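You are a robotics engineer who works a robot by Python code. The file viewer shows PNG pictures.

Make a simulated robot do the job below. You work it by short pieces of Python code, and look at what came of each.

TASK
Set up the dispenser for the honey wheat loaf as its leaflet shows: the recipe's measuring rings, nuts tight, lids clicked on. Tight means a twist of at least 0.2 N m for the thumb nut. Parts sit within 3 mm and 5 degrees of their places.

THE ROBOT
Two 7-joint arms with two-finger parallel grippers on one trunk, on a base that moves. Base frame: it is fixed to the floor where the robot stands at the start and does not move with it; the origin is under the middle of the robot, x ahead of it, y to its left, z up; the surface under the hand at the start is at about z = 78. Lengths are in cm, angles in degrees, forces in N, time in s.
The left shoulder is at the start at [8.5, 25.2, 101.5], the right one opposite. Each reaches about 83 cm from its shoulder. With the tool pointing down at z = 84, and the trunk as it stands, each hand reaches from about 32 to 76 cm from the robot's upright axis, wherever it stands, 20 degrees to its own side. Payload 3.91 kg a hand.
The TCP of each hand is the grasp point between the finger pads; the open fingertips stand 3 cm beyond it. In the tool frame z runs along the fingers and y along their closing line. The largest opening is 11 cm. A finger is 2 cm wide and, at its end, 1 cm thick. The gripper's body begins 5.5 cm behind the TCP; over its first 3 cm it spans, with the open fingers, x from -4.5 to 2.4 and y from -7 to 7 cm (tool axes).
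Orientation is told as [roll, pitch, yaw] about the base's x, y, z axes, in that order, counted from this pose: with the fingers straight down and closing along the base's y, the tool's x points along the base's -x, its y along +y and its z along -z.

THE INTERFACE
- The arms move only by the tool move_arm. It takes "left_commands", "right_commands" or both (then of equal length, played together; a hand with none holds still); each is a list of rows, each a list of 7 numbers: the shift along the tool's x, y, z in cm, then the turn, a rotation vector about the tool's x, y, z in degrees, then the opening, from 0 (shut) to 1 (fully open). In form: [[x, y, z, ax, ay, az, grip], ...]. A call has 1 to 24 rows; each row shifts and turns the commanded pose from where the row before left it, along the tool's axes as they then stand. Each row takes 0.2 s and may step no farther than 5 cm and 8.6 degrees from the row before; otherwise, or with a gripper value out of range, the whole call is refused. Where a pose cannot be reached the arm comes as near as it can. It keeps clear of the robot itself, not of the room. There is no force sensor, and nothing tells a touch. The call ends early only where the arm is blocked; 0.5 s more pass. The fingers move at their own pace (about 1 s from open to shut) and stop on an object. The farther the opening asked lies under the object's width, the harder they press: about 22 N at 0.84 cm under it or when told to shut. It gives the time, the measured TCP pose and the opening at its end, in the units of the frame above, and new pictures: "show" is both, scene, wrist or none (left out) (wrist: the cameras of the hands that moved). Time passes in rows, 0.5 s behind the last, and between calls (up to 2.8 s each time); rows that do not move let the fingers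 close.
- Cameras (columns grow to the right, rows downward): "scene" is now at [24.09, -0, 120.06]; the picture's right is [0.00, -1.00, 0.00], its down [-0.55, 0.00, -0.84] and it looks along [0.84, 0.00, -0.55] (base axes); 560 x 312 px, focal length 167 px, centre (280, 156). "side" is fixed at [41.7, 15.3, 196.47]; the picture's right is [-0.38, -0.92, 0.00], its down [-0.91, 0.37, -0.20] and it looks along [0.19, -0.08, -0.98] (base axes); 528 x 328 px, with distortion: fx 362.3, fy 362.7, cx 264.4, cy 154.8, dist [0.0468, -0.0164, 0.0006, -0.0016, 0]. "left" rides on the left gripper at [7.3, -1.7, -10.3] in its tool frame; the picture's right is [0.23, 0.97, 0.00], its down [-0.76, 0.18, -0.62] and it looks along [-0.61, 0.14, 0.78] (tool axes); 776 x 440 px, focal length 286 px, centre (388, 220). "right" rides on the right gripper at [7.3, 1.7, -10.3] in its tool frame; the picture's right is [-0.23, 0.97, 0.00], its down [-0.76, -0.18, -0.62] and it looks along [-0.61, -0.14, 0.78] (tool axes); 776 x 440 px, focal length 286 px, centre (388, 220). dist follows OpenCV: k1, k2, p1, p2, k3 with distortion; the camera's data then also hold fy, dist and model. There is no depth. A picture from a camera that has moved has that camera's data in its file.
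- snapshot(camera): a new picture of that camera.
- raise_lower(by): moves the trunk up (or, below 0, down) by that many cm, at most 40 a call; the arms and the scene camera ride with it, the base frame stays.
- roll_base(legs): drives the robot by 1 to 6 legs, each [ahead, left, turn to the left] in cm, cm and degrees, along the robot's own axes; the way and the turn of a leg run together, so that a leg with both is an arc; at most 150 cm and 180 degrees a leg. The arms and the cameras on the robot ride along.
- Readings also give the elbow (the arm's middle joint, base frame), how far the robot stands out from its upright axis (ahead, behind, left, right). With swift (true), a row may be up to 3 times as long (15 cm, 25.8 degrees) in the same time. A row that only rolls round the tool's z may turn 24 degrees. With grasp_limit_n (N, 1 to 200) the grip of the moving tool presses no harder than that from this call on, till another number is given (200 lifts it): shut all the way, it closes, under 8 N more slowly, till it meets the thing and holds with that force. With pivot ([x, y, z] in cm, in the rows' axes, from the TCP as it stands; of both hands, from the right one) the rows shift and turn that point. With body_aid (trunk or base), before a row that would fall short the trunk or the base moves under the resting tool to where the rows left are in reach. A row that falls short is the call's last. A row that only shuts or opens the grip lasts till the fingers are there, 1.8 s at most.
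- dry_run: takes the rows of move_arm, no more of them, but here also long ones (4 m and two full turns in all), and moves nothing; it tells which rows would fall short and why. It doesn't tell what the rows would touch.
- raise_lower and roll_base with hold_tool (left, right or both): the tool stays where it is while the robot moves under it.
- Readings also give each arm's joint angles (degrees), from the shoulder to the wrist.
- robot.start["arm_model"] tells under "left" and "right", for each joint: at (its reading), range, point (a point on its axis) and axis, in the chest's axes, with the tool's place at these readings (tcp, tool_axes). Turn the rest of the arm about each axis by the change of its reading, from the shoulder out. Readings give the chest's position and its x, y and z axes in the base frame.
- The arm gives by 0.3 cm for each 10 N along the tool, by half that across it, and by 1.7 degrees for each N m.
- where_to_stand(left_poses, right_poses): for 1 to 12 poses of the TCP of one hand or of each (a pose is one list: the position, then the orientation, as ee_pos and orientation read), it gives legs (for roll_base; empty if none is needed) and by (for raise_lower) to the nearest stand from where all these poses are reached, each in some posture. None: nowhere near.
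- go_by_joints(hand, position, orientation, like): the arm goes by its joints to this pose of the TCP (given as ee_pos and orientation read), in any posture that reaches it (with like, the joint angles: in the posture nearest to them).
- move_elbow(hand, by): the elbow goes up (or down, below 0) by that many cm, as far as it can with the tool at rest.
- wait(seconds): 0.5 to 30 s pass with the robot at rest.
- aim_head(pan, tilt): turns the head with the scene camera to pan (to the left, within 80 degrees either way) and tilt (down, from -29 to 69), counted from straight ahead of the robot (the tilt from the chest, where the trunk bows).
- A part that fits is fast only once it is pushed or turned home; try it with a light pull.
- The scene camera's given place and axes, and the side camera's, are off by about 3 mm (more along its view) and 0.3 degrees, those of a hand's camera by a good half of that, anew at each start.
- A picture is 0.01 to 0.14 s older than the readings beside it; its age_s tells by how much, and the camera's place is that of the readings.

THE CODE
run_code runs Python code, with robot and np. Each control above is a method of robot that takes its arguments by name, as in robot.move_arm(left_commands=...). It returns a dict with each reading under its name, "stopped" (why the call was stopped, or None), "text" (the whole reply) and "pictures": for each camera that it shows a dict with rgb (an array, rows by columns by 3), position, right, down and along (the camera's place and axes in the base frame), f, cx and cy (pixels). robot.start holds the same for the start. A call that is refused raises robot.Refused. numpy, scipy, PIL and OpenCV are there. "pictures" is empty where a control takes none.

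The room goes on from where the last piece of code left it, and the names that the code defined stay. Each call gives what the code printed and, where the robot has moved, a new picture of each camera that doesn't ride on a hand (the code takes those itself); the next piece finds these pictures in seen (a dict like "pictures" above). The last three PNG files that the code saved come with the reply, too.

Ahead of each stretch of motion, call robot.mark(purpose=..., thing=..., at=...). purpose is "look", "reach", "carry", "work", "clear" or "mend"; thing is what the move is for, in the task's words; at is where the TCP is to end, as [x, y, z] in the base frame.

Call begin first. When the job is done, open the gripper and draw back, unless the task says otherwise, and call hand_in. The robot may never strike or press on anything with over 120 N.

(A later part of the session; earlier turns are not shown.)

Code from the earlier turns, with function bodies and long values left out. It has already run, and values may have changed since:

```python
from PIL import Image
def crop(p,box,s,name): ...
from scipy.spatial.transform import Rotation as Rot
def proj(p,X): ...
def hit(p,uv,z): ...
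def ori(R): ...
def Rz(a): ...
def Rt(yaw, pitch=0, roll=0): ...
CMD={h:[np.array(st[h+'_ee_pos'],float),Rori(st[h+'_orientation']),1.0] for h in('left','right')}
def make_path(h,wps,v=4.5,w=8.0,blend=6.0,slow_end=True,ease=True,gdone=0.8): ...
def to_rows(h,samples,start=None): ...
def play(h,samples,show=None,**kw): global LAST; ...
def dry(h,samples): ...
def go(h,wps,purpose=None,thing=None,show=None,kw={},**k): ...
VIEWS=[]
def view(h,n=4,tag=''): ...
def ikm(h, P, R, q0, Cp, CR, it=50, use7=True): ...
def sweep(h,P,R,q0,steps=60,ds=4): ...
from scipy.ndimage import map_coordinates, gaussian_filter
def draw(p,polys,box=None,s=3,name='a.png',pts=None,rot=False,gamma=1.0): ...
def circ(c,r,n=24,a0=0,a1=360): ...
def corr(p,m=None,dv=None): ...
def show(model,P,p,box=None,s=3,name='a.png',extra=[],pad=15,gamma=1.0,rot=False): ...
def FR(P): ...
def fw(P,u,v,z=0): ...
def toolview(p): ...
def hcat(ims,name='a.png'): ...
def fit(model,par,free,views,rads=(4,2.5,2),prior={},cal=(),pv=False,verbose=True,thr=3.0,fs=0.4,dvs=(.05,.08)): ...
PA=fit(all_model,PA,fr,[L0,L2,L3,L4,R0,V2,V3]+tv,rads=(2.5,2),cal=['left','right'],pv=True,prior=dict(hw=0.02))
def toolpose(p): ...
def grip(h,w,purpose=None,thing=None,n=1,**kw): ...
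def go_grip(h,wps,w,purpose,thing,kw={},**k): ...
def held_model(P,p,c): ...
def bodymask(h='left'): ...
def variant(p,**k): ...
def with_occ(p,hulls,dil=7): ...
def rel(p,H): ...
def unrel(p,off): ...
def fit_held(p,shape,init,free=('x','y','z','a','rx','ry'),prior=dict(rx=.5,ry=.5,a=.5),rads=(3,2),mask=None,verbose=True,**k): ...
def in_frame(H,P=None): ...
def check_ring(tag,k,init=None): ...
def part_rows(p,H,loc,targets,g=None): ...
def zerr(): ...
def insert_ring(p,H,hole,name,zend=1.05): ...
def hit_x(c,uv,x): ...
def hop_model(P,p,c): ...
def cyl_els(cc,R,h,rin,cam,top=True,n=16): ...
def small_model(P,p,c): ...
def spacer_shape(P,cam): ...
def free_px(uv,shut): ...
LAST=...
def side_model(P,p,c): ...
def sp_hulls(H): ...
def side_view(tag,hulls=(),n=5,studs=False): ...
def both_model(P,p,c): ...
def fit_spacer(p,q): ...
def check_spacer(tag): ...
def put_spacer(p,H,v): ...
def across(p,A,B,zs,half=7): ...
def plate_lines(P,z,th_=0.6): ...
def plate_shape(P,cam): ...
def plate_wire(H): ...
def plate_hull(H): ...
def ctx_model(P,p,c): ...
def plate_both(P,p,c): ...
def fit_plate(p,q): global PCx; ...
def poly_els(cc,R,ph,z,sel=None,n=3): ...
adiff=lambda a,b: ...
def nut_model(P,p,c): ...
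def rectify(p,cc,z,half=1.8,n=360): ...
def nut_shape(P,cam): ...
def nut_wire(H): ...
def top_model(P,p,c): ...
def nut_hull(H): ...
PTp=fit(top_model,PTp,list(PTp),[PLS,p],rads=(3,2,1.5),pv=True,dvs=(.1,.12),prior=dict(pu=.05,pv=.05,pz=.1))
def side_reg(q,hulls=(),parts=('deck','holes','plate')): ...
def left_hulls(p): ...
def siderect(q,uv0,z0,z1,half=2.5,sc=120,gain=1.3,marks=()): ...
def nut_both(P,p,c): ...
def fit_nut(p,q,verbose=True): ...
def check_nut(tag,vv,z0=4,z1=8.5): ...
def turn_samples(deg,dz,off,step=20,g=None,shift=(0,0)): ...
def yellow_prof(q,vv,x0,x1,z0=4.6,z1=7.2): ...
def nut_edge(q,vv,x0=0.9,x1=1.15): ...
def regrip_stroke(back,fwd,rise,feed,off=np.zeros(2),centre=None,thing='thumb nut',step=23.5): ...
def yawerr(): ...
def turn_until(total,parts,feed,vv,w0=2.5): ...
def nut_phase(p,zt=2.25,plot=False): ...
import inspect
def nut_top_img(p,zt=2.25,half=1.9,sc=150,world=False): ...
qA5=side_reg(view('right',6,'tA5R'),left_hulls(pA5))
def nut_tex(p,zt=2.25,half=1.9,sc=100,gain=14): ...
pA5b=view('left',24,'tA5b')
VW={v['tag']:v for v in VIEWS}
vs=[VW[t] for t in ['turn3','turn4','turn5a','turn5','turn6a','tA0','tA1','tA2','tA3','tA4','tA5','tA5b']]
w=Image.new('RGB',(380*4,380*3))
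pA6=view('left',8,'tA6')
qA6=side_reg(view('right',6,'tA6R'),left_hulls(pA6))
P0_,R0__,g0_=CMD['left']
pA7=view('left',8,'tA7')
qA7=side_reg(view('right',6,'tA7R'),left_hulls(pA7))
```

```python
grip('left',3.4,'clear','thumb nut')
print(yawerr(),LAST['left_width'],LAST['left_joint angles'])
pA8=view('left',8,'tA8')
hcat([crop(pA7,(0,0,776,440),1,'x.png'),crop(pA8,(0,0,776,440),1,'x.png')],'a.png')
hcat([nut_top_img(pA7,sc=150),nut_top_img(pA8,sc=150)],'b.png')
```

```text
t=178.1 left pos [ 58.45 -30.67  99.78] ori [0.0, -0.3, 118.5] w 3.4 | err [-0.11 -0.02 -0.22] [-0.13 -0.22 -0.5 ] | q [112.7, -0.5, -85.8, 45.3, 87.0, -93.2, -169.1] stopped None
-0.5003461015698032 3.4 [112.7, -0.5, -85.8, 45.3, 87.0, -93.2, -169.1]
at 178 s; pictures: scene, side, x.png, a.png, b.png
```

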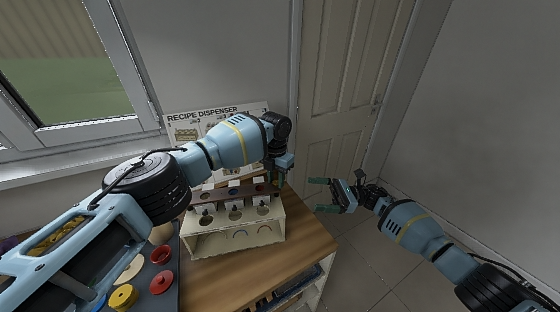

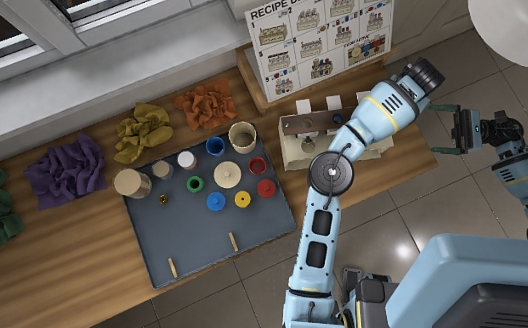

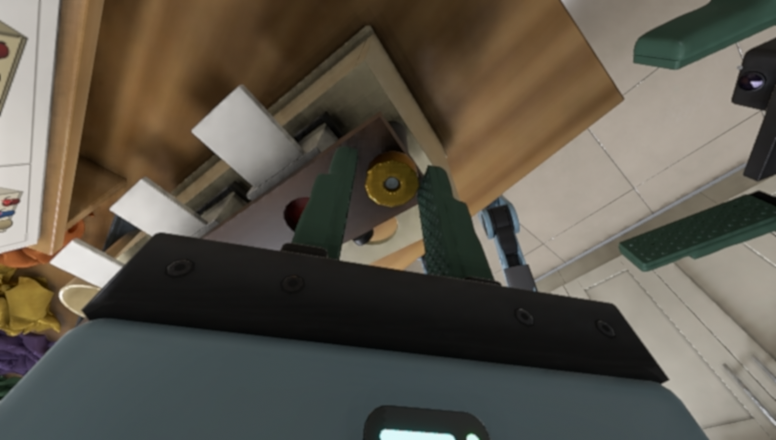

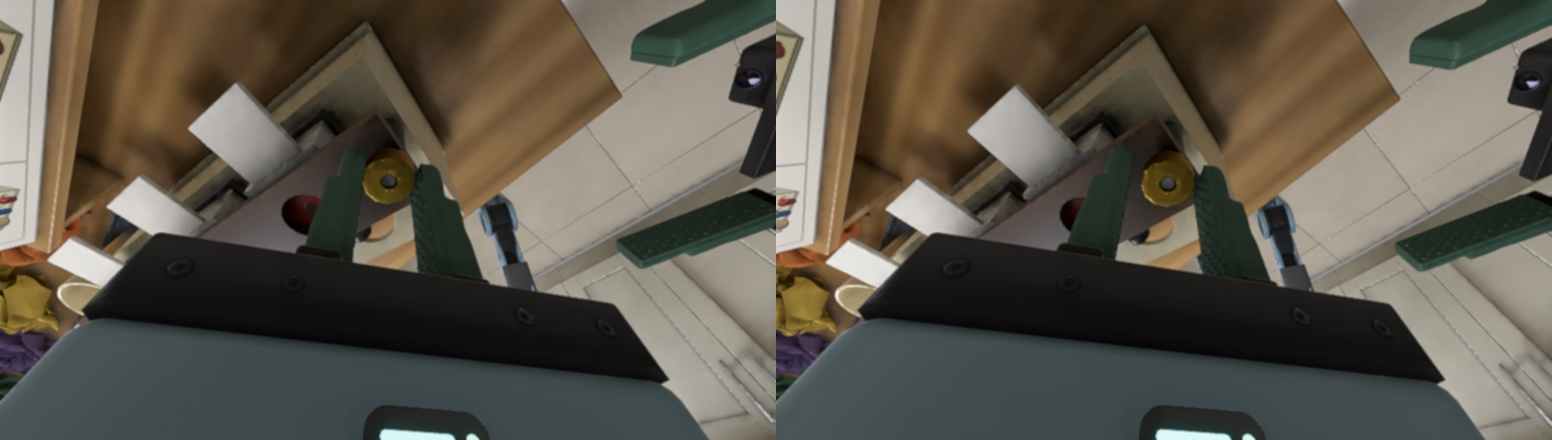

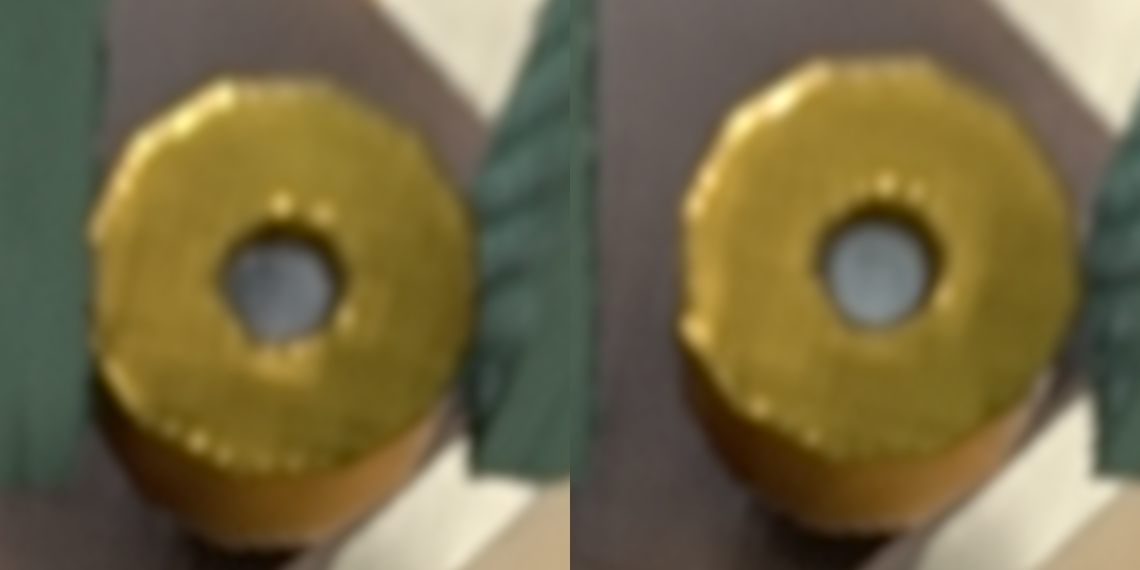

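```python
import cv2
from scipy.optimize import least_squares
def cam_delta(pa,pb,pts):
    ga=cv2.cvtColor(pa['rgb'],cv2.COLOR_RGB2GRAY); gb=cv2.cvtColor(pb['rgb'],cv2.COLOR_RGB2GRAY)
    uv=np.array([p[:2] for p in pts],np.float32); zz=np.array([p[2] for p in pts])
    u2,st,er=cv2.calcOpticalFlowPyrLK(ga,gb,uv.reshape(-1,1,2),None,winSize=(17,17),maxLevel=2,criteria=(3,50,0.001)); u2=u2.reshape(-1,2)
    c=corr(pa); X=np.array([hit(c,u+0.5,z) for u,z in zip(uv,zz)]); tcp=toolpose(pa)[0]
    def res(x):
        Rm=Rot.from_rotvec(np.radians(x[3:])).as_matrix(); Xb=(X-tcp-x[:3])@Rm+tcp
        return (proj(c,Xb)-0.5-u2).ravel()
    r=least_squares(res,np.zeros(6),loss='soft_l1',f_scale=0.2); J=r.jac; cov=np.linalg.inv(J.T@J)*0.15**2
    print('hand moved',r.x.round(3),'sd',np.sqrt(np.diag(cov)).round(3)); print(np.abs(r.fun.reshape(-1,2)).max(1).round(2))
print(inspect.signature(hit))
pts=[(621,96,78),(365,22,91.58),(237,83,93),(189,128,93),(141,177,93),(107,206,93),(380,115,96.42),(388,181,97.63),(637,184,0),(588,125,0),(550,241,0),(620,268,8),(45,245,89),(712,352,25),(50,263,93),(631,48,98),(618,240,98),(60,292,88.7),(700,140,0)]
cam_delta(pA7,pA8,pts)
```

```text
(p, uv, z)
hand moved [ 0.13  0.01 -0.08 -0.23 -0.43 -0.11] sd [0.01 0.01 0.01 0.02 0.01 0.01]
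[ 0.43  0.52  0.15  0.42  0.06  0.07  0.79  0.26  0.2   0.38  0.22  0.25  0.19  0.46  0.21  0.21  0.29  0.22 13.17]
at 178 s; pictures: none, as the robot has not moved
```

```python
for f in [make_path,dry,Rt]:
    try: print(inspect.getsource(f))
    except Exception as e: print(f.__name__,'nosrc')
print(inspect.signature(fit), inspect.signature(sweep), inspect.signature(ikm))
P0_=CMD['left'][0]
def Ry_(y): return Rt(y,0,0)
wpsB=[(P0_+[0,0,4.5],Ry_(122),3.4/11),(np.array([59,-16,105.5]),Ry_(185),3.4/11),(np.array([60,3,105]),Ry_(250),3.4/11),(np.array([61,25,101]),Ry_(315),3.3/11),(np.array([61.9,41.2,94]),Ry_(360),3.25/11)]
sB=make_path('left',wpsB); print(len(sB))
dry('left',sB)
```

```text
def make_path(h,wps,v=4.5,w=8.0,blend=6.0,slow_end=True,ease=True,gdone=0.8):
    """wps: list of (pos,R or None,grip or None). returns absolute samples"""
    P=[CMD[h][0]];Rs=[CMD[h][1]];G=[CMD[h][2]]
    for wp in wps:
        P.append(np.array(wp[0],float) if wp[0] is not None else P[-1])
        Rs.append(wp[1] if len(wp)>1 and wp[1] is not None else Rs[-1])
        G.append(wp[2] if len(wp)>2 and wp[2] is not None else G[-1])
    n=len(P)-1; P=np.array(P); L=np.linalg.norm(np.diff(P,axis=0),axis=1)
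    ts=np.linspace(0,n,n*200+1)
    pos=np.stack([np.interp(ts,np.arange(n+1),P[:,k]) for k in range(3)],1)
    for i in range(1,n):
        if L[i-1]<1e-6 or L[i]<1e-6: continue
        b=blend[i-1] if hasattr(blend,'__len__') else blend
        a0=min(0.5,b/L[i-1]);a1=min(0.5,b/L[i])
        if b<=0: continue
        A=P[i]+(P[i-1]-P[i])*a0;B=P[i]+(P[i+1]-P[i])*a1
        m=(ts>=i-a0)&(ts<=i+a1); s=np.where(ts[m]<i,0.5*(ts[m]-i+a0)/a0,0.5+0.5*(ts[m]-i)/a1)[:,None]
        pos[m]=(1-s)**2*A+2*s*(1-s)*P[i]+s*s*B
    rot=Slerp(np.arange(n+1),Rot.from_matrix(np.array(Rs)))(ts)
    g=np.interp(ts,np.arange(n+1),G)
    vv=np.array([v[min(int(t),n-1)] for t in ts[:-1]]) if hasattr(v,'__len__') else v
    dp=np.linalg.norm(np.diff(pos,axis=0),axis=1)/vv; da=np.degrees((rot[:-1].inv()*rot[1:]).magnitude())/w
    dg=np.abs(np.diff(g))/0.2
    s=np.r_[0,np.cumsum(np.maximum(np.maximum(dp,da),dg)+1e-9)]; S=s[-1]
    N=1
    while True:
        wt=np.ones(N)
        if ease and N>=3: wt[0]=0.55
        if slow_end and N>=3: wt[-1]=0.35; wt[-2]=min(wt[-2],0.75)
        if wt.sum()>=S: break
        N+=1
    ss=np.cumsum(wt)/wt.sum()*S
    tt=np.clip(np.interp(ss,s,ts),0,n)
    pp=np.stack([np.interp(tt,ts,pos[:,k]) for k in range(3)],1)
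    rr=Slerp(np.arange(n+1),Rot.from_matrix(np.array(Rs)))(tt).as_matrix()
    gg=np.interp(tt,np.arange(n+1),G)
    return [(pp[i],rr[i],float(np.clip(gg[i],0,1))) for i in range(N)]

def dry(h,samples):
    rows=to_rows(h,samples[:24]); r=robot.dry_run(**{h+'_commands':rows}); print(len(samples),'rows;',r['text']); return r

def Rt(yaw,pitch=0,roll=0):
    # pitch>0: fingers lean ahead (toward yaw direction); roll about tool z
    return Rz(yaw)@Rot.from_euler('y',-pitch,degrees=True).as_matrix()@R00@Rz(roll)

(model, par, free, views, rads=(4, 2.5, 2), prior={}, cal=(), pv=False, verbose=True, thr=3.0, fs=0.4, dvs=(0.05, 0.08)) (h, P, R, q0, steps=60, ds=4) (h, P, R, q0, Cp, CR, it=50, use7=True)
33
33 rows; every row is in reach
at 178 s; pictures: scene, side
```

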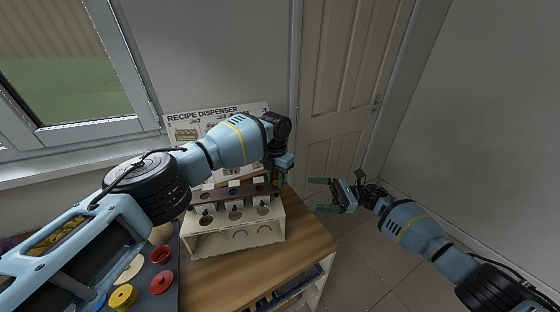

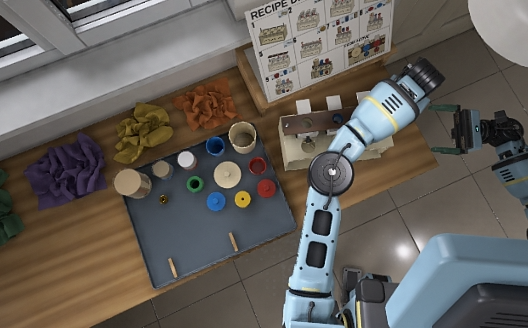

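```python
wpsB[0]=(P0_+[0,0,4.5],Ry_(120),3.4/11)
sB=make_path('left',wpsB,w=12.5,v=4.8); print(len(sB))
rows=np.array(to_rows('left',sB)); print(np.abs(rows[:,3:5]).max(), np.abs(rows[:,5]).max())
robot.mark(purpose='reach',thing='thumb nut',at=[61.9,41.2,94])
try:
    play('left',sB)
except robot.Refused as e:
    print('refused',e)
pB=view('left',6,'hovNB'); crop(pB,(0,0,776,440),1.8,'a.png')
```

```text
22
0.30211295307922814 12.264609140192048
refused row 3 steps farther than a row can; nothing moved
at 178 s; pictures: scene, side, a.png
```

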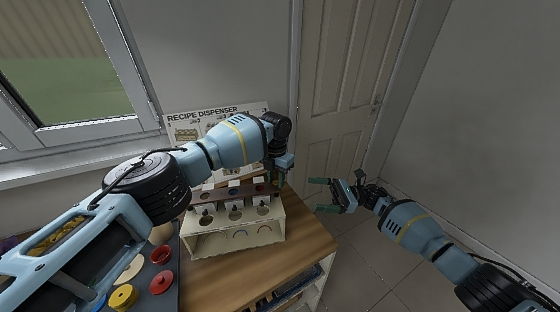

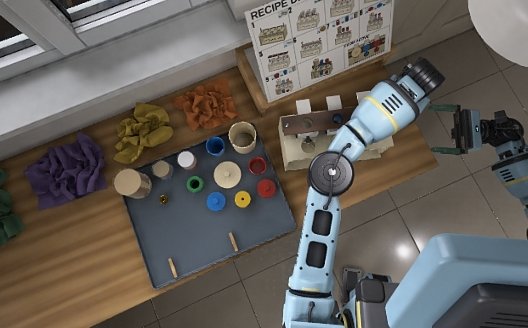

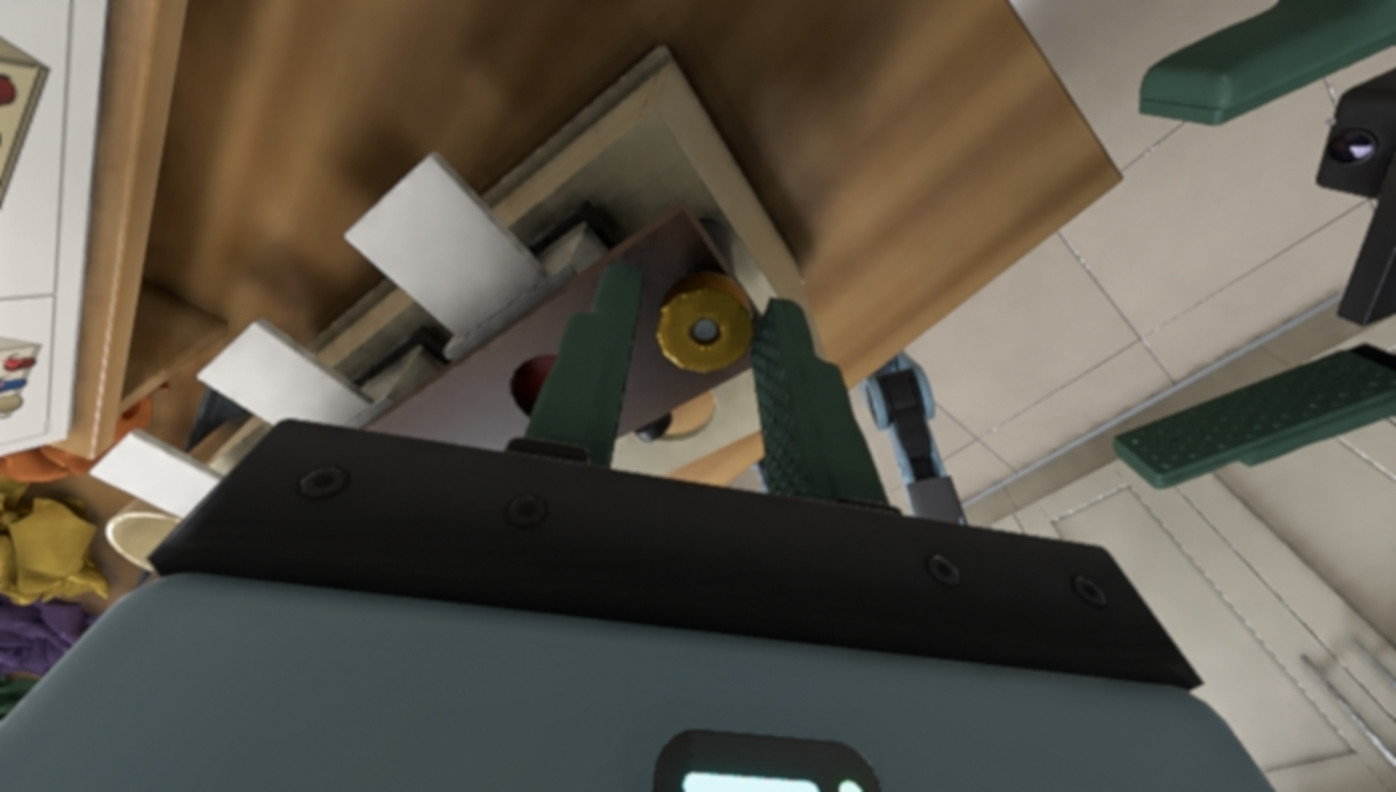

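```python
VIEWS.pop()
sB=make_path('left',wpsB,w=8.45,v=4.8); print(len(sB))
robot.mark(purpose='reach',thing='thumb nut',at=[61.9,41.2,94])
play('left',sB)
pB=view('left',6,'hovNB'); crop(pB,(0,0,776,440),1.8,'a.png')
qB=side_reg(view('right',6,'nutAfree'),()); print(qB['dv']); siderect(qB,(0,-14.8),4,7.5,sc=160).save('b.png')
```

```text
31
t=183.5 left pos [ 60.95  22.83 101.11] ori [0.0, -0.1, -51.5] w 3.4 | err [ 0.04 -0.07 -0.13] [-0.08 -0.06 -0.41] | q [106.0, 86.5, -78.7, 105.6, 90.9, -94.5, -5.6] stopped None
t=185.4 left pos [62.07 41.29 93.83] ori [-0.2, 0.2, 0.1] w 3.26 | err [ 0.17  0.09 -0.17] [-0.2  0.2  0.1] | q [96.3, 97.7, -83.6, 85.3, 93.3, -80.2, 14.2] stopped None
[-0.13  0.07  0.04 -0.09  0.01 -0.02]
at 185 s; pictures: scene, side, a.png, b.png
```

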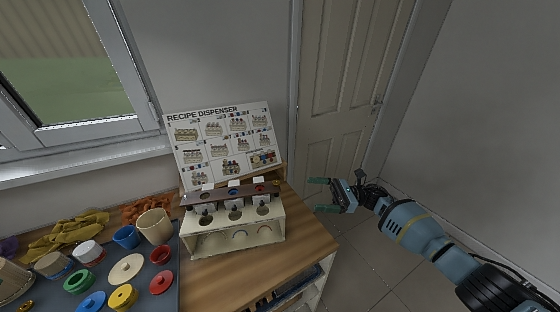

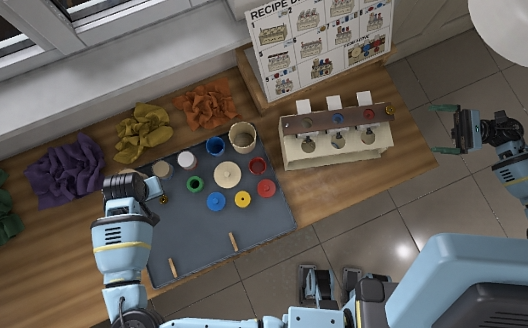

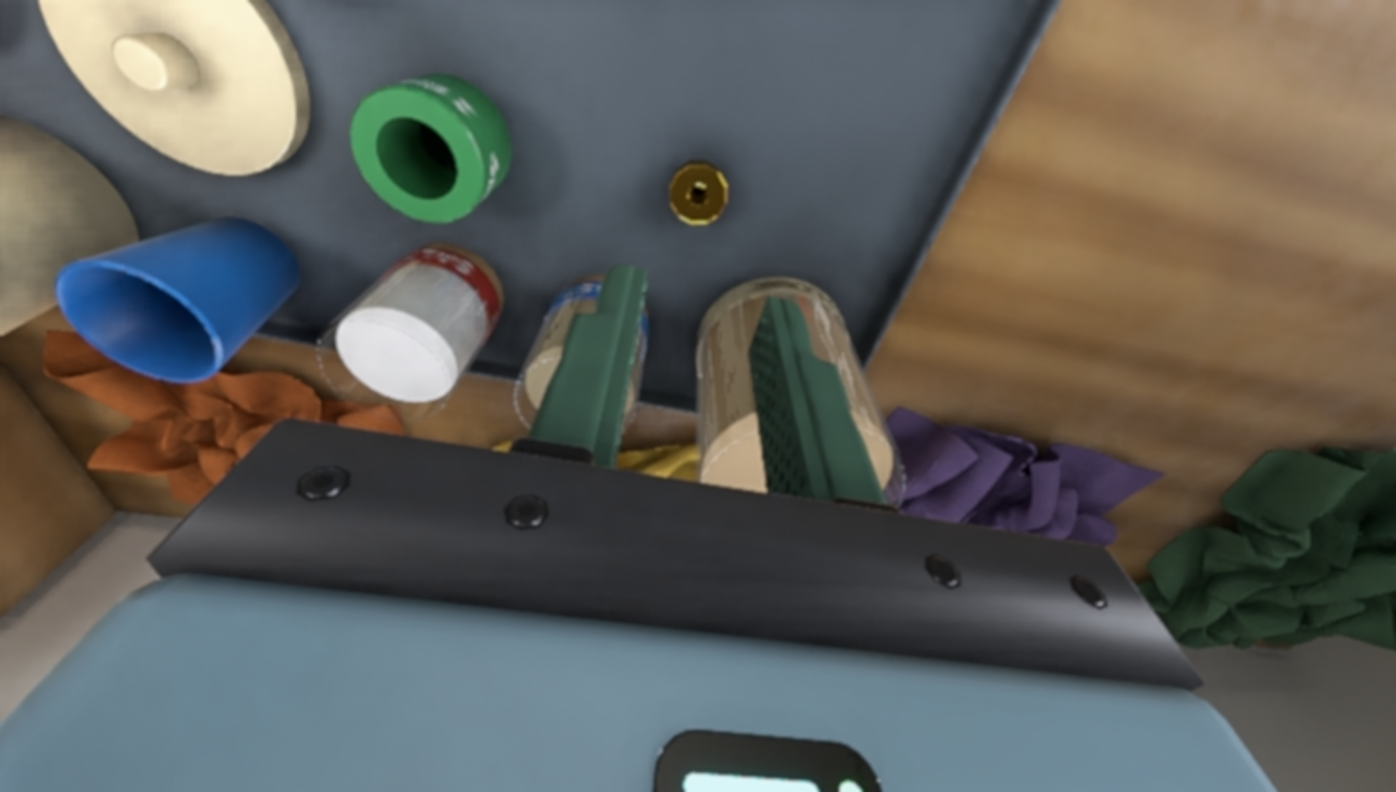

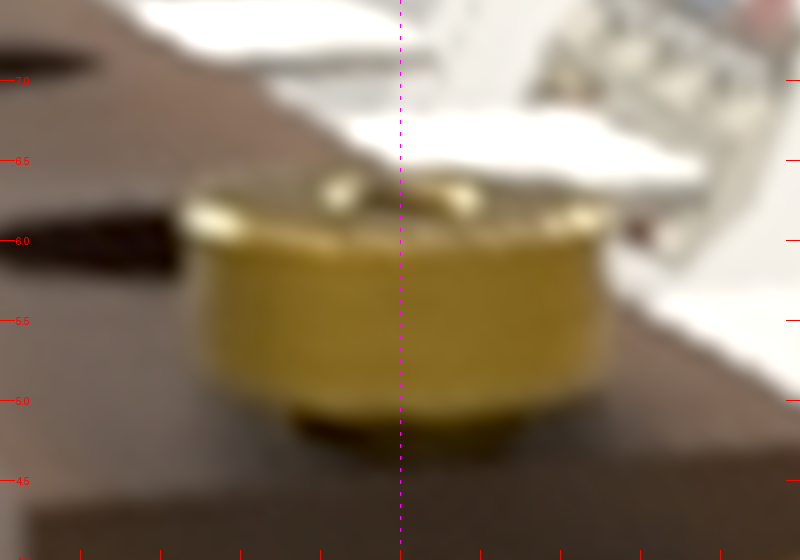

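```python
print({k:round(float(v),2) for k,v in PA.items() if k.startswith('n')})
def nb_model(P,p,c):
    return poly_els([P['x'],P['y']],PA['nR'],P['ph'],P['z'],lambda x:True)
PB=fit(nb_model,dict(x=62.38,y=41.23,z=79.85,ph=0.),['x','y','ph'],[variant(pB,mask=bodymask())],rads=(3,2,1.5))
print(PB)
im1=show(nb_model,PB,pB,(358,78,418,138),10,None,gamma=0.7)
c=corr(pB)
im2=draw(c,[circ([69.27,47.02,90.4],4.15,60)[0],circ([69.27,47.02,89.3],3.95,60)[0],circ([69.27,47.02,80.3],4.15,60)[0],circ([70.32,37.61,86.3],2.75,60)[0],circ([70.26,29.54,86.3],2.75,60)[0]],(160,120,520,300),3.3,None,gamma=0.8)
im1.save('a.png'); im2.save('b.png')
```

```text
{'nR': 1.38, 'nh': 1.0}
x=62.27(0.02) y=41.36(0.02) ph=-0.13(2.29)
  res [('hovNB', 36, 0.33)]
{'x': np.float64(62.26610022756076), 'y': np.float64(41.35624577549921), 'z': 79.85, 'ph': np.float64(-0.12770207743071924)}
at 185 s; pictures: a.png, b.png
```

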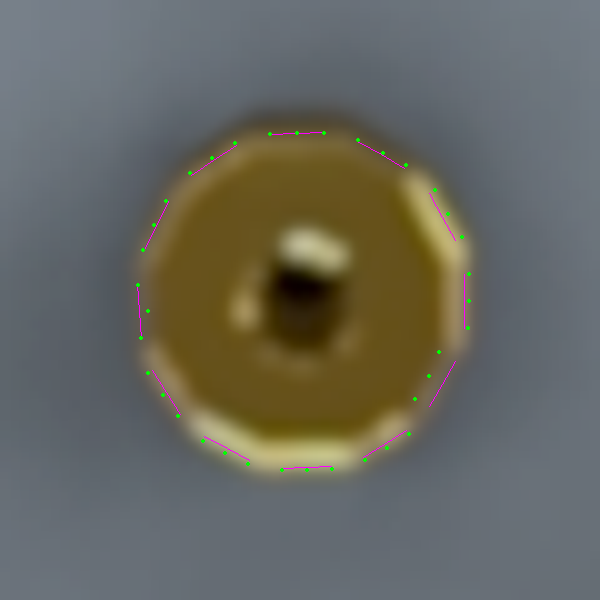

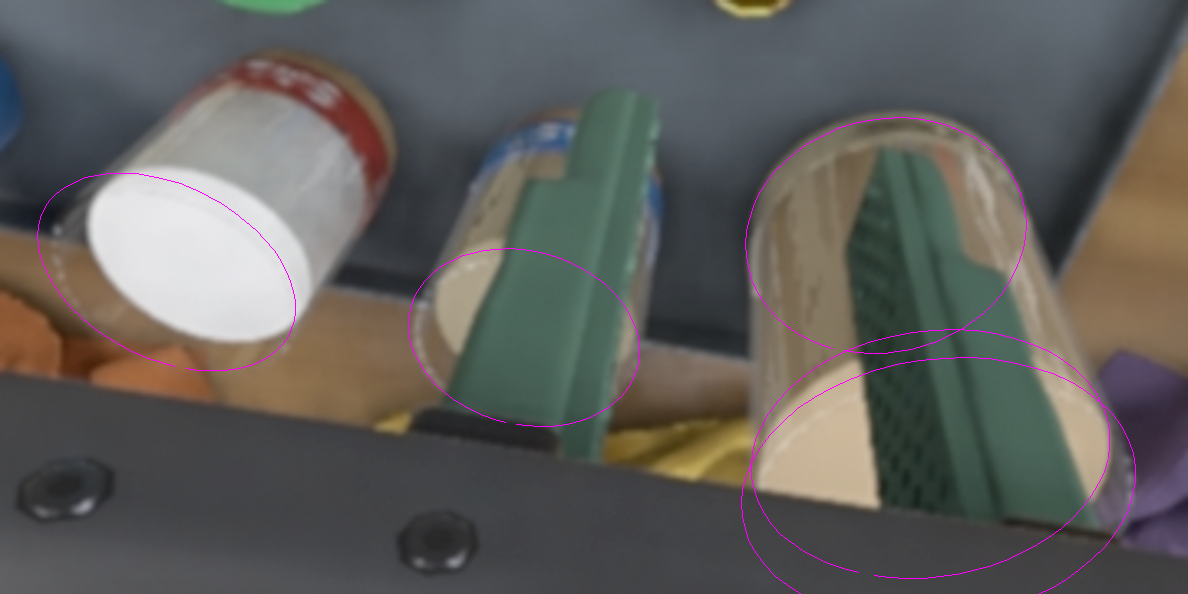

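```python
go_grip('left',[(np.array([61.77,41.25,84.5]),Ry_(0),3.25/11),(np.array([61.77,41.25,81.95]),Ry_(0),3.25/11)],1.4,'reach','thumb nut',v=[3.0,1.3],blend=0)
gB=view('left',6,'gripNB')
hcat([crop(gB,(200,40,640,300),2,'x.png'),nut_top_img(gB,zt=2.05,sc=135)],'a.png')
```

```text
t=187.6 left pos [61.86 41.23 81.88] ori [-0.2, 0.2, 0.0] w 2.6 | err [ 0.09 -0.02 -0.07] [-0.2  0.2  0. ] | q [85.4, 90.7, -93.2, 78.6, 97.3, -60.1, 12.4] stopped None
at 188 s; pictures: scene, side, x.png, a.png
```

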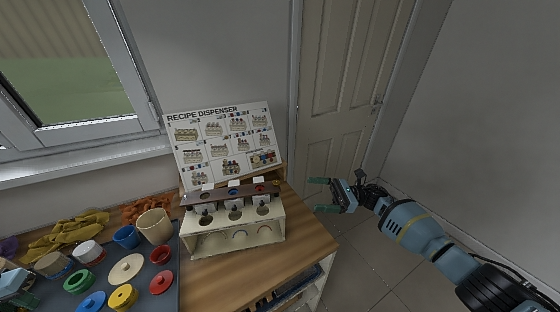

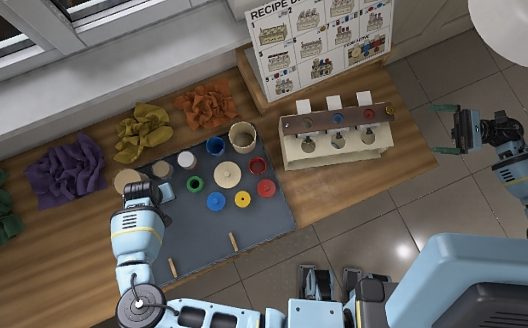

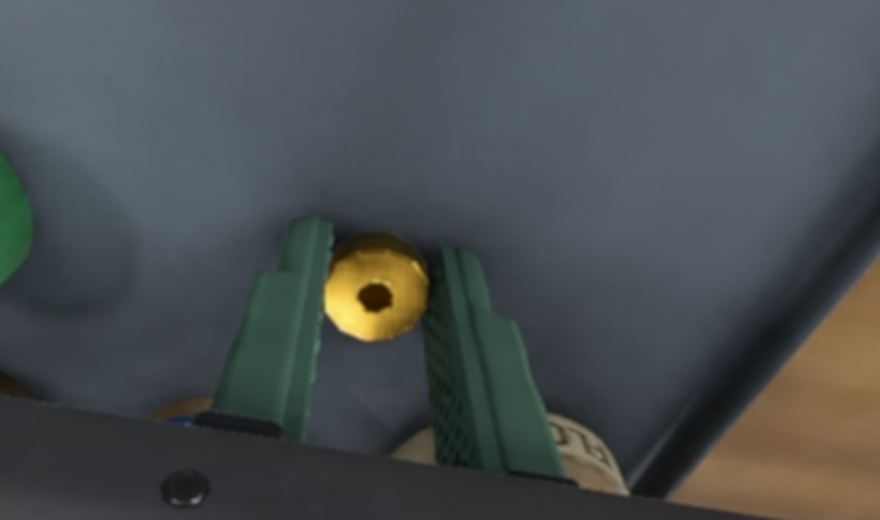

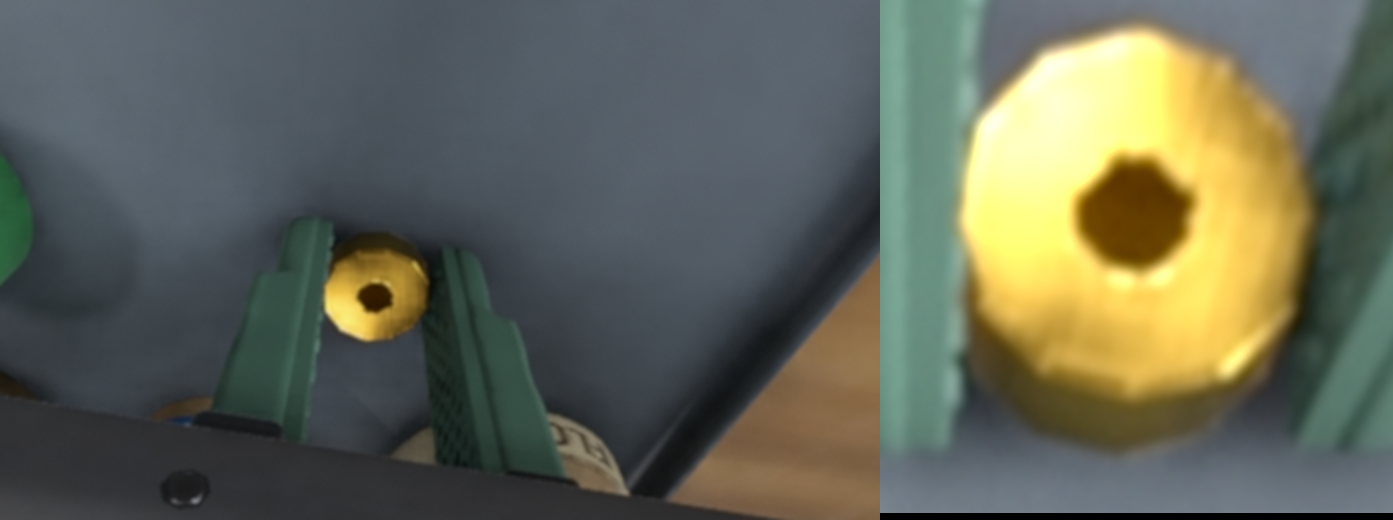

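```python
NPH=0.
def nut_shape(P,cam):
    return poly_els([0,0],P['nR'],NPH,0,lambda x:adiff(x,0)<70)+poly_els([0,0],P['nR'],NPH,-P['nh'],lambda x:adiff(x,180)<40)
H,g=fit_held(gB,nut_shape,dict(x=62.25,y=41.25,z=79.85,rx=0.,ry=0.,a=0.),free=('x','y'),rads=(3,2,1.5))
OFF=rel(gB,H); print(OFF[0]); show(held_model,H,g,(330,130,450,230),8,'a.png',gamma=0.8)
Rn=Ry_(103)
tgt=fw(PA,0,14.8,7.5+1.4)-Rn@OFF[0]; print(tgt)
wps=[(np.array([61.6,41.15,92.0]),Ry_(0),None),(np.array([61.5,33,99.5]),Ry_(22),None),(np.array([63.5,12,104.5]),Ry_(72),None),(tgt+[0,0,1.5],Rn,None),(tgt,Rn,None)]
s=make_path('left',wps,v=[3.2,4.5,4.5,4.5,1.5],w=8.4,blend=[3,6,6,1.5]); dry('left',s)
for x in s: print(x[0].round(1),round(ori(x[1])[2]))
```

```text
x=62.16(0.02) y=41.17(0.03)
  res [('gripNB', 15, 0.26)]
[-0.26 -0.02  2.04]
[ 65.57  -2.19 102.52]
18 rows; every row is in reach
[61.7 41.2 83.7] 0
[61.7 41.2 86.8] 0
[61.6 41.1 90. ] 0
[61.6 39.8 93.1] 3
[61.5 36.9 95.9] 12
[61.6 33.5 98.4] 20
[61.8 30.3 99.9] 28
[ 62.1  27.  100.9] 36
[ 62.4  23.5 101.8] 45
[ 62.7  20.1 102.6] 53
[ 63.1  16.6 103.4] 61
[ 63.4  13.1 104. ] 69
[ 63.9   9.5 104.3] 77
[ 64.4   5.7 104.3] 86
[ 65.    2.  104.2] 94
[ 65.5  -1.6 103.9] 102
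[ 65.6  -2.2 103. ] 103
[ 65.6  -2.2 102.5] 103
at 188 s; pictures: scene, side, a.png
```

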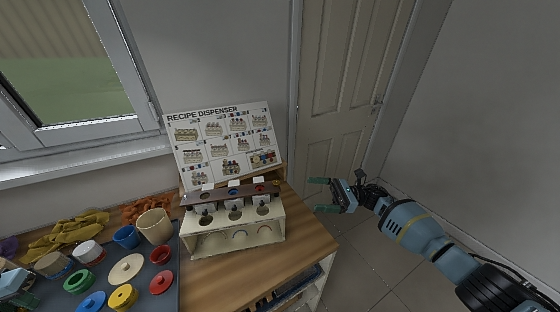

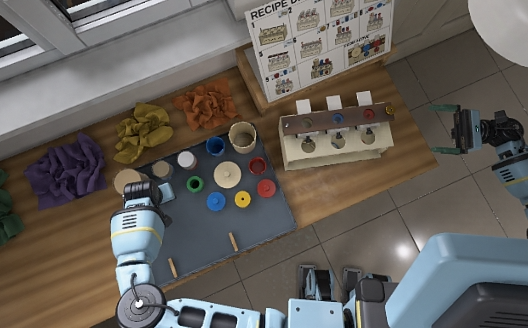

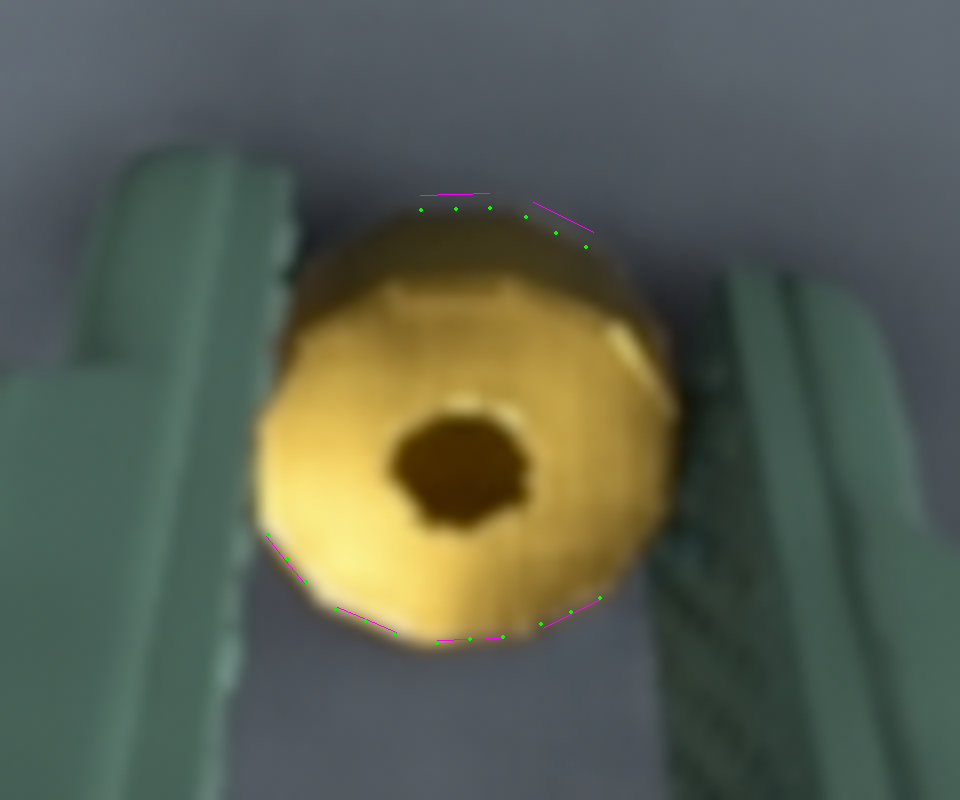

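```python
OFF=(np.array([-0.32,-0.01,2.04]),OFF[1])
tgt=fw(PA,0,14.8,7.0+1.4)-Rn@OFF[0]
wps=[(np.array([61.6,41.15,92.0]),Ry_(0),None),(np.array([61.5,33,99.5]),Ry_(22),None),(np.array([63.5,12,104.5]),Ry_(72),None),(tgt+[0,0,2.0],Rn,None),(tgt,Rn,None)]
go('left',wps,'carry','thumb nut',v=[3.2,4.5,4.5,4.5,1.5],w=8.4,blend=[3,6,6,1.5])
p=view('left',6,'hovNB2'); H0=unrel(p,OFF); with_occ(p,nut_hull(H0)); fit(top_model,PTp,[],[p],rads=(3,2,1.5),pv=True,dvs=(.1,.12))
print(p['dv'],in_frame(unrel(p,OFF)))
RF,tF=FR(PA)
stud=[circ([0,14.8,6.05],0.38,20)[0]@RF.T+tF,circ([0,14.8,4.84],0.38,20)[0]@RF.T+tF]
draw(corr(p),[e[0] for e in top_model(PTp,p,corr(p))]+stud,(200,0,600,300),3.3,'a.png',gamma=0.8)
nut_top_img(p,zt=2.05,sc=135).save('b.png')
```

```text
t=191.5 left pos [ 65.66  -2.38 102.13] ori [-0.3, 0.0, 102.8] w 2.6 | err [ 0.07 -0.14  0.11] [ 0.07 -0.29 -0.2 ] | q [107.3, 46.5, -74.7, 86.6, 85.0, -100.7, 168.6] stopped None

  res [('hovNB2', 68, 0.15)]
  dv [[-0.01, 0.08, -0.06, 0.08, -0.09, 0.0]]
[-0.01  0.08 -0.06  0.08 -0.09  0.  ] (array([ 0.03, 14.71,  8.46]), array([ -0.29,  -0.12, 117.04]))
at 192 s; pictures: scene, side, a.png, b.png
```

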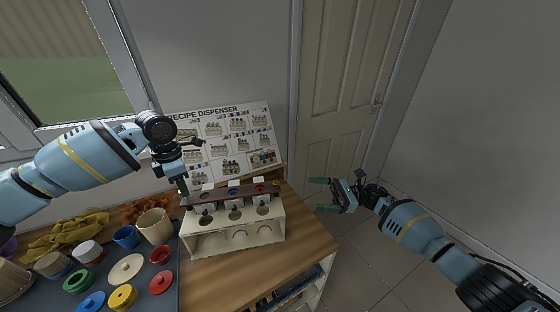

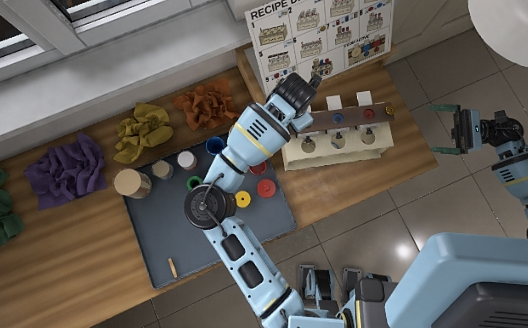

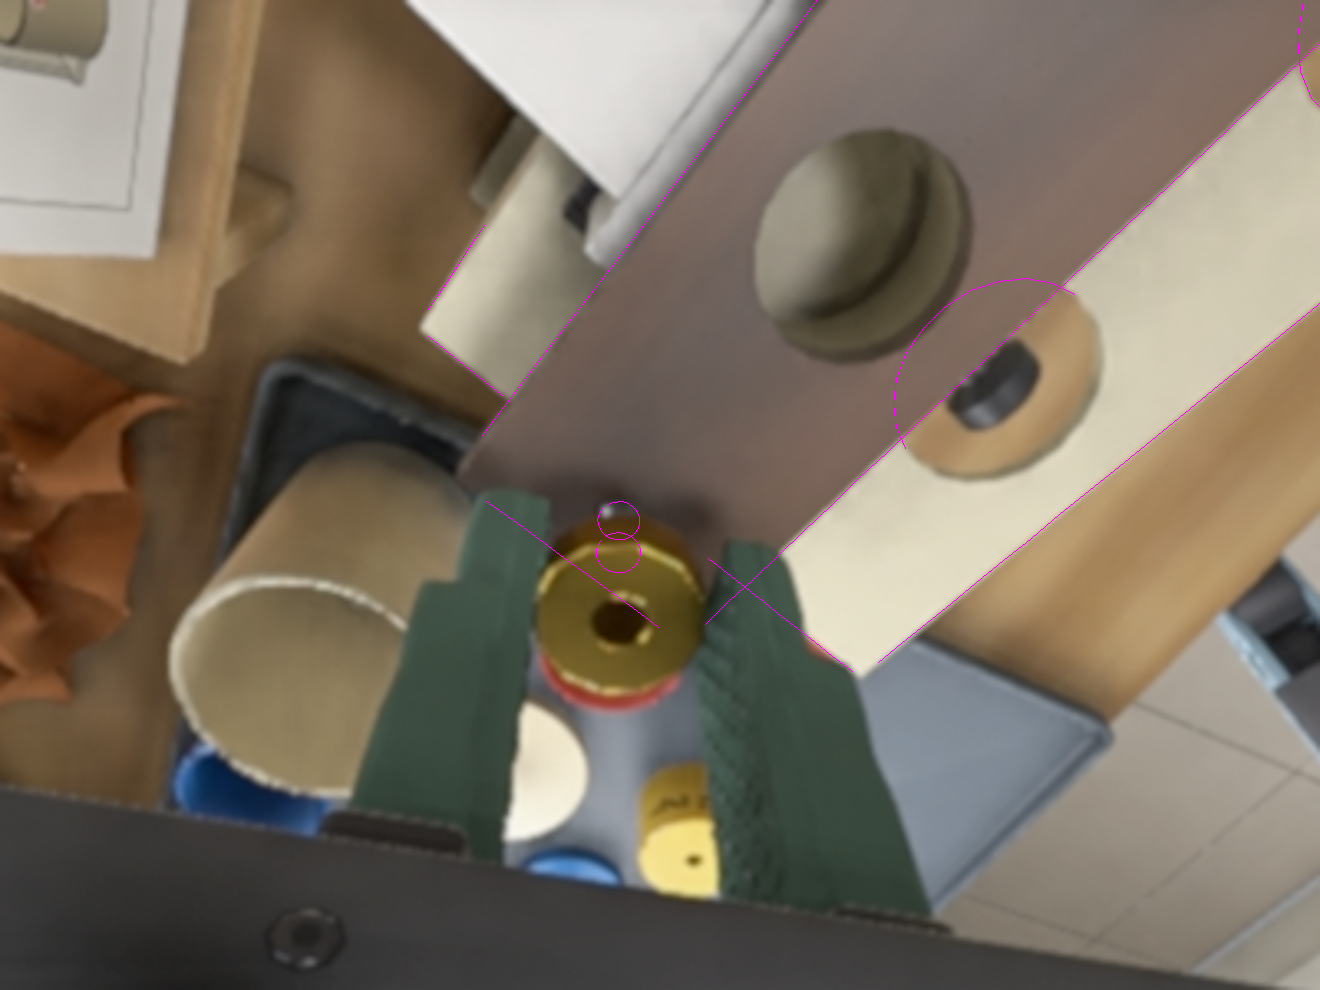

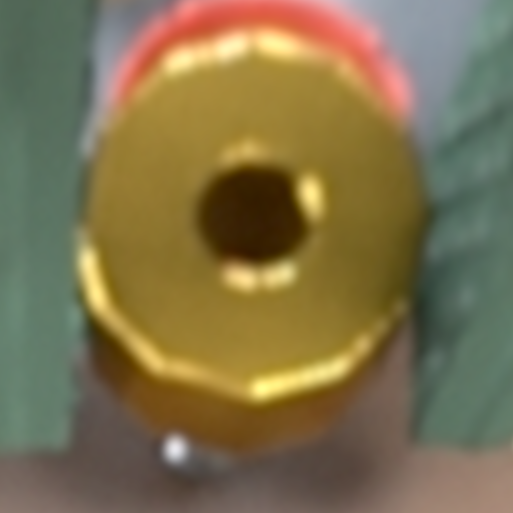

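```python
P1=CMD['left'][0]+RF@np.array([-0.03,0.09,0]); e0=zerr()
s=[(P1+[0,0,-0.5],Rn,CMD['left'][2]),(P1+[0,0,-1.1],Rn,CMD['left'][2]),(P1+[0,0,-1.55],Rn,CMD['left'][2])]
robot.mark(purpose='carry',thing='thumb nut',at=s[-1][0].round(1).tolist()); play('left',s)
def reg_left(tag,hull=None,n=6):
    p=view('left',n,tag); with_occ(p,hull(unrel(p,OFF)) if hull else ()); fit(top_model,PTp,[],[p],rads=(3,2,1.5),pv=True,dvs=(.1,.12),verbose=False); return p
p=reg_left('onNB',nut_hull); print(p['dv'],in_frame(unrel(p,OFF)),zerr())
hcat([draw(corr(p),[e[0] for e in top_model(PTp,p,corr(p))]+stud,(300,90,490,260),3.0,None,gamma=0.8),nut_top_img(p,zt=2.05,sc=135)])
```

```text
t=192.6 left pos [ 65.68  -2.32 100.47] ori [-0.2, 0.1, 102.7] w 2.6 | err [ 0.09 -0.17  0.  ] [-0.05 -0.22 -0.3 ] | q [105.6, 46.9, -74.9, 87.2, 84.2, -99.2, 168.5] stopped None
[ 0.06  0.11 -0.07  0.04 -0.01  0.01] (array([-0.04, 14.79,  6.86]), array([ -0.17,  -0.02, 116.94])) 0.0016702216710200446
at 193 s; pictures: scene, side, a.png
```

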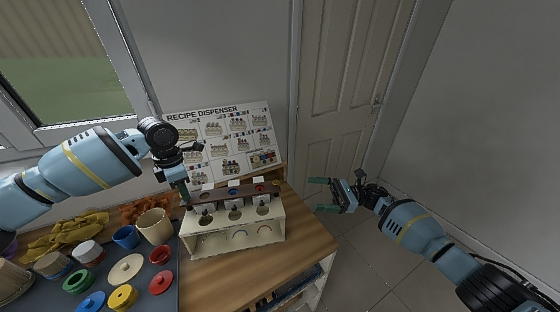

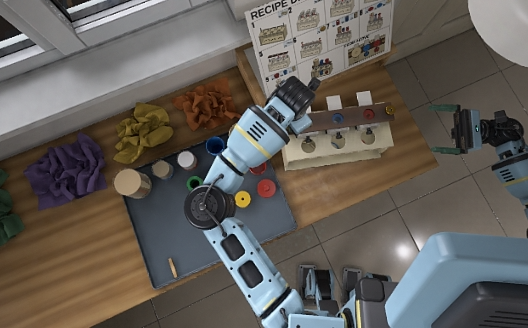

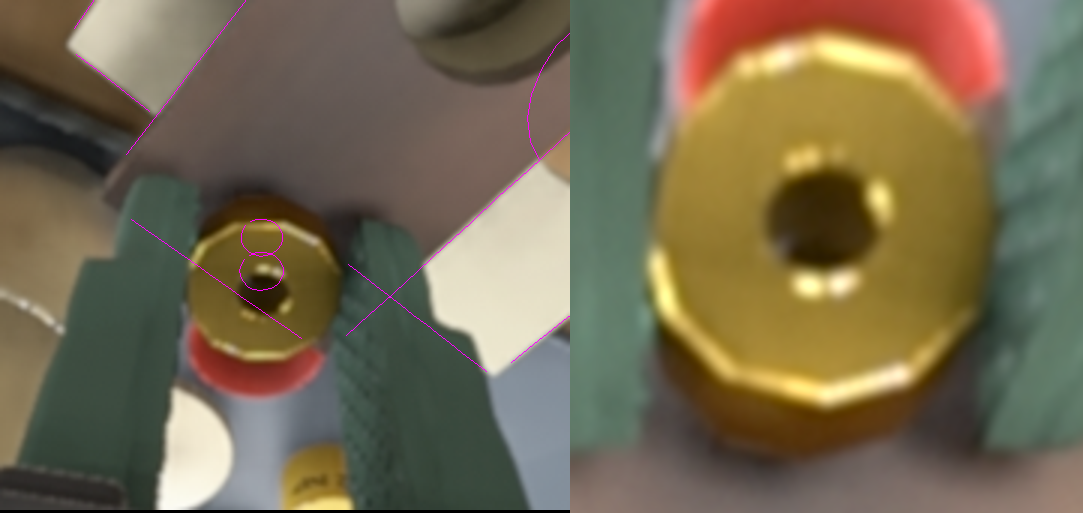

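```python
P1=CMD['left'][0].copy()
s=[(P1+[0,0,-0.4],Rn,CMD['left'][2]),(P1+[0,0,-0.75],Rn,CMD['left'][2])]
robot.mark(purpose='work',thing='thumb nut',at=s[-1][0].round(1).tolist()); play('left',s)
p2=reg_left('onNB2',nut_hull); print(p2['dv'],in_frame(unrel(p2,OFF)),zerr())
hcat([nut_top_img(p,zt=2.05,sc=135),nut_top_img(p2,zt=2.05,sc=135)])
```

```text
t=193.4 left pos [ 65.63  -2.18 100.38] ori [-0.2, 0.4, 102.7] w 2.63 | err [ 0.04 -0.03  0.66] [-0.35 -0.28 -0.3 ] | q [105.3, 47.0, -74.7, 87.2, 84.1, -98.8, 168.3] stopped None
[ 0.03  0.   -0.01  0.11 -0.08 -0.01] (array([-0.03, 14.8 ,  6.8 ]), array([ -0.23,   0.3 , 116.95])) 0.6616702216710166
at 193 s; pictures: scene, side, a.png
```

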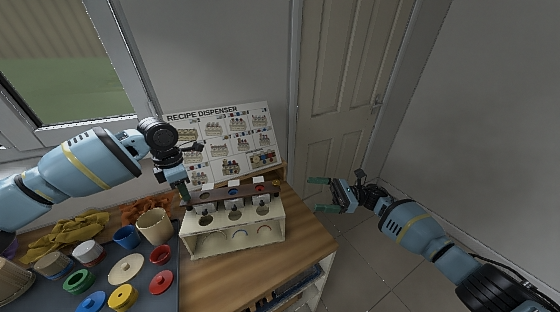

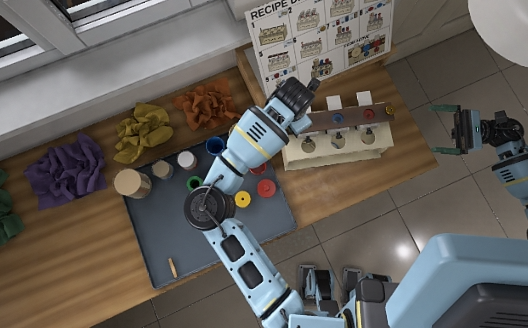

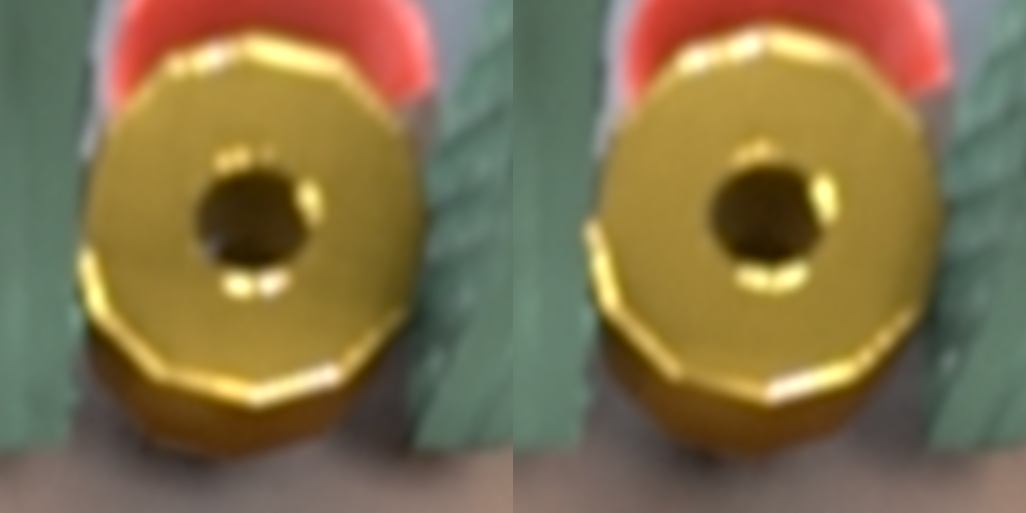

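```python
robot.mark(purpose='work',thing='thumb nut',at=CMD['left'][0].round(1).tolist())
try:
    play('left',turn_samples(330,0.25,np.array([-0.31,-0.01]),step=23.5))
except robot.Refused as e: print('refused',e)
p3=reg_left('tB1',nut_hull); print(p3['dv'],in_frame(unrel(p3,OFF)),zerr(),yawerr())
hcat([nut_top_img(p2,zt=2.05,sc=135),nut_top_img(p3,zt=2.05,sc=135)])
```

```text
t=196.7 left pos [ 65.81  -2.19 100.17] ori [0.2, 0.3, 133.1] w 2.6 | err [ 0.08 -0.12  0.2 ] [-0.36 -0.06  0.1 ] | q [109.4, 47.5, -80.8, 86.9, 87.1, -96.0, -161.2] stopped None
[ 0.    0.04 -0.04  0.06  0.04 -0.  ] (array([-0.04, 14.79,  6.56]), array([  0.11,   0.1 , 147.37])) 0.2016702216710229 0.0994760712228339
at 197 s; pictures: scene, side, a.png
```

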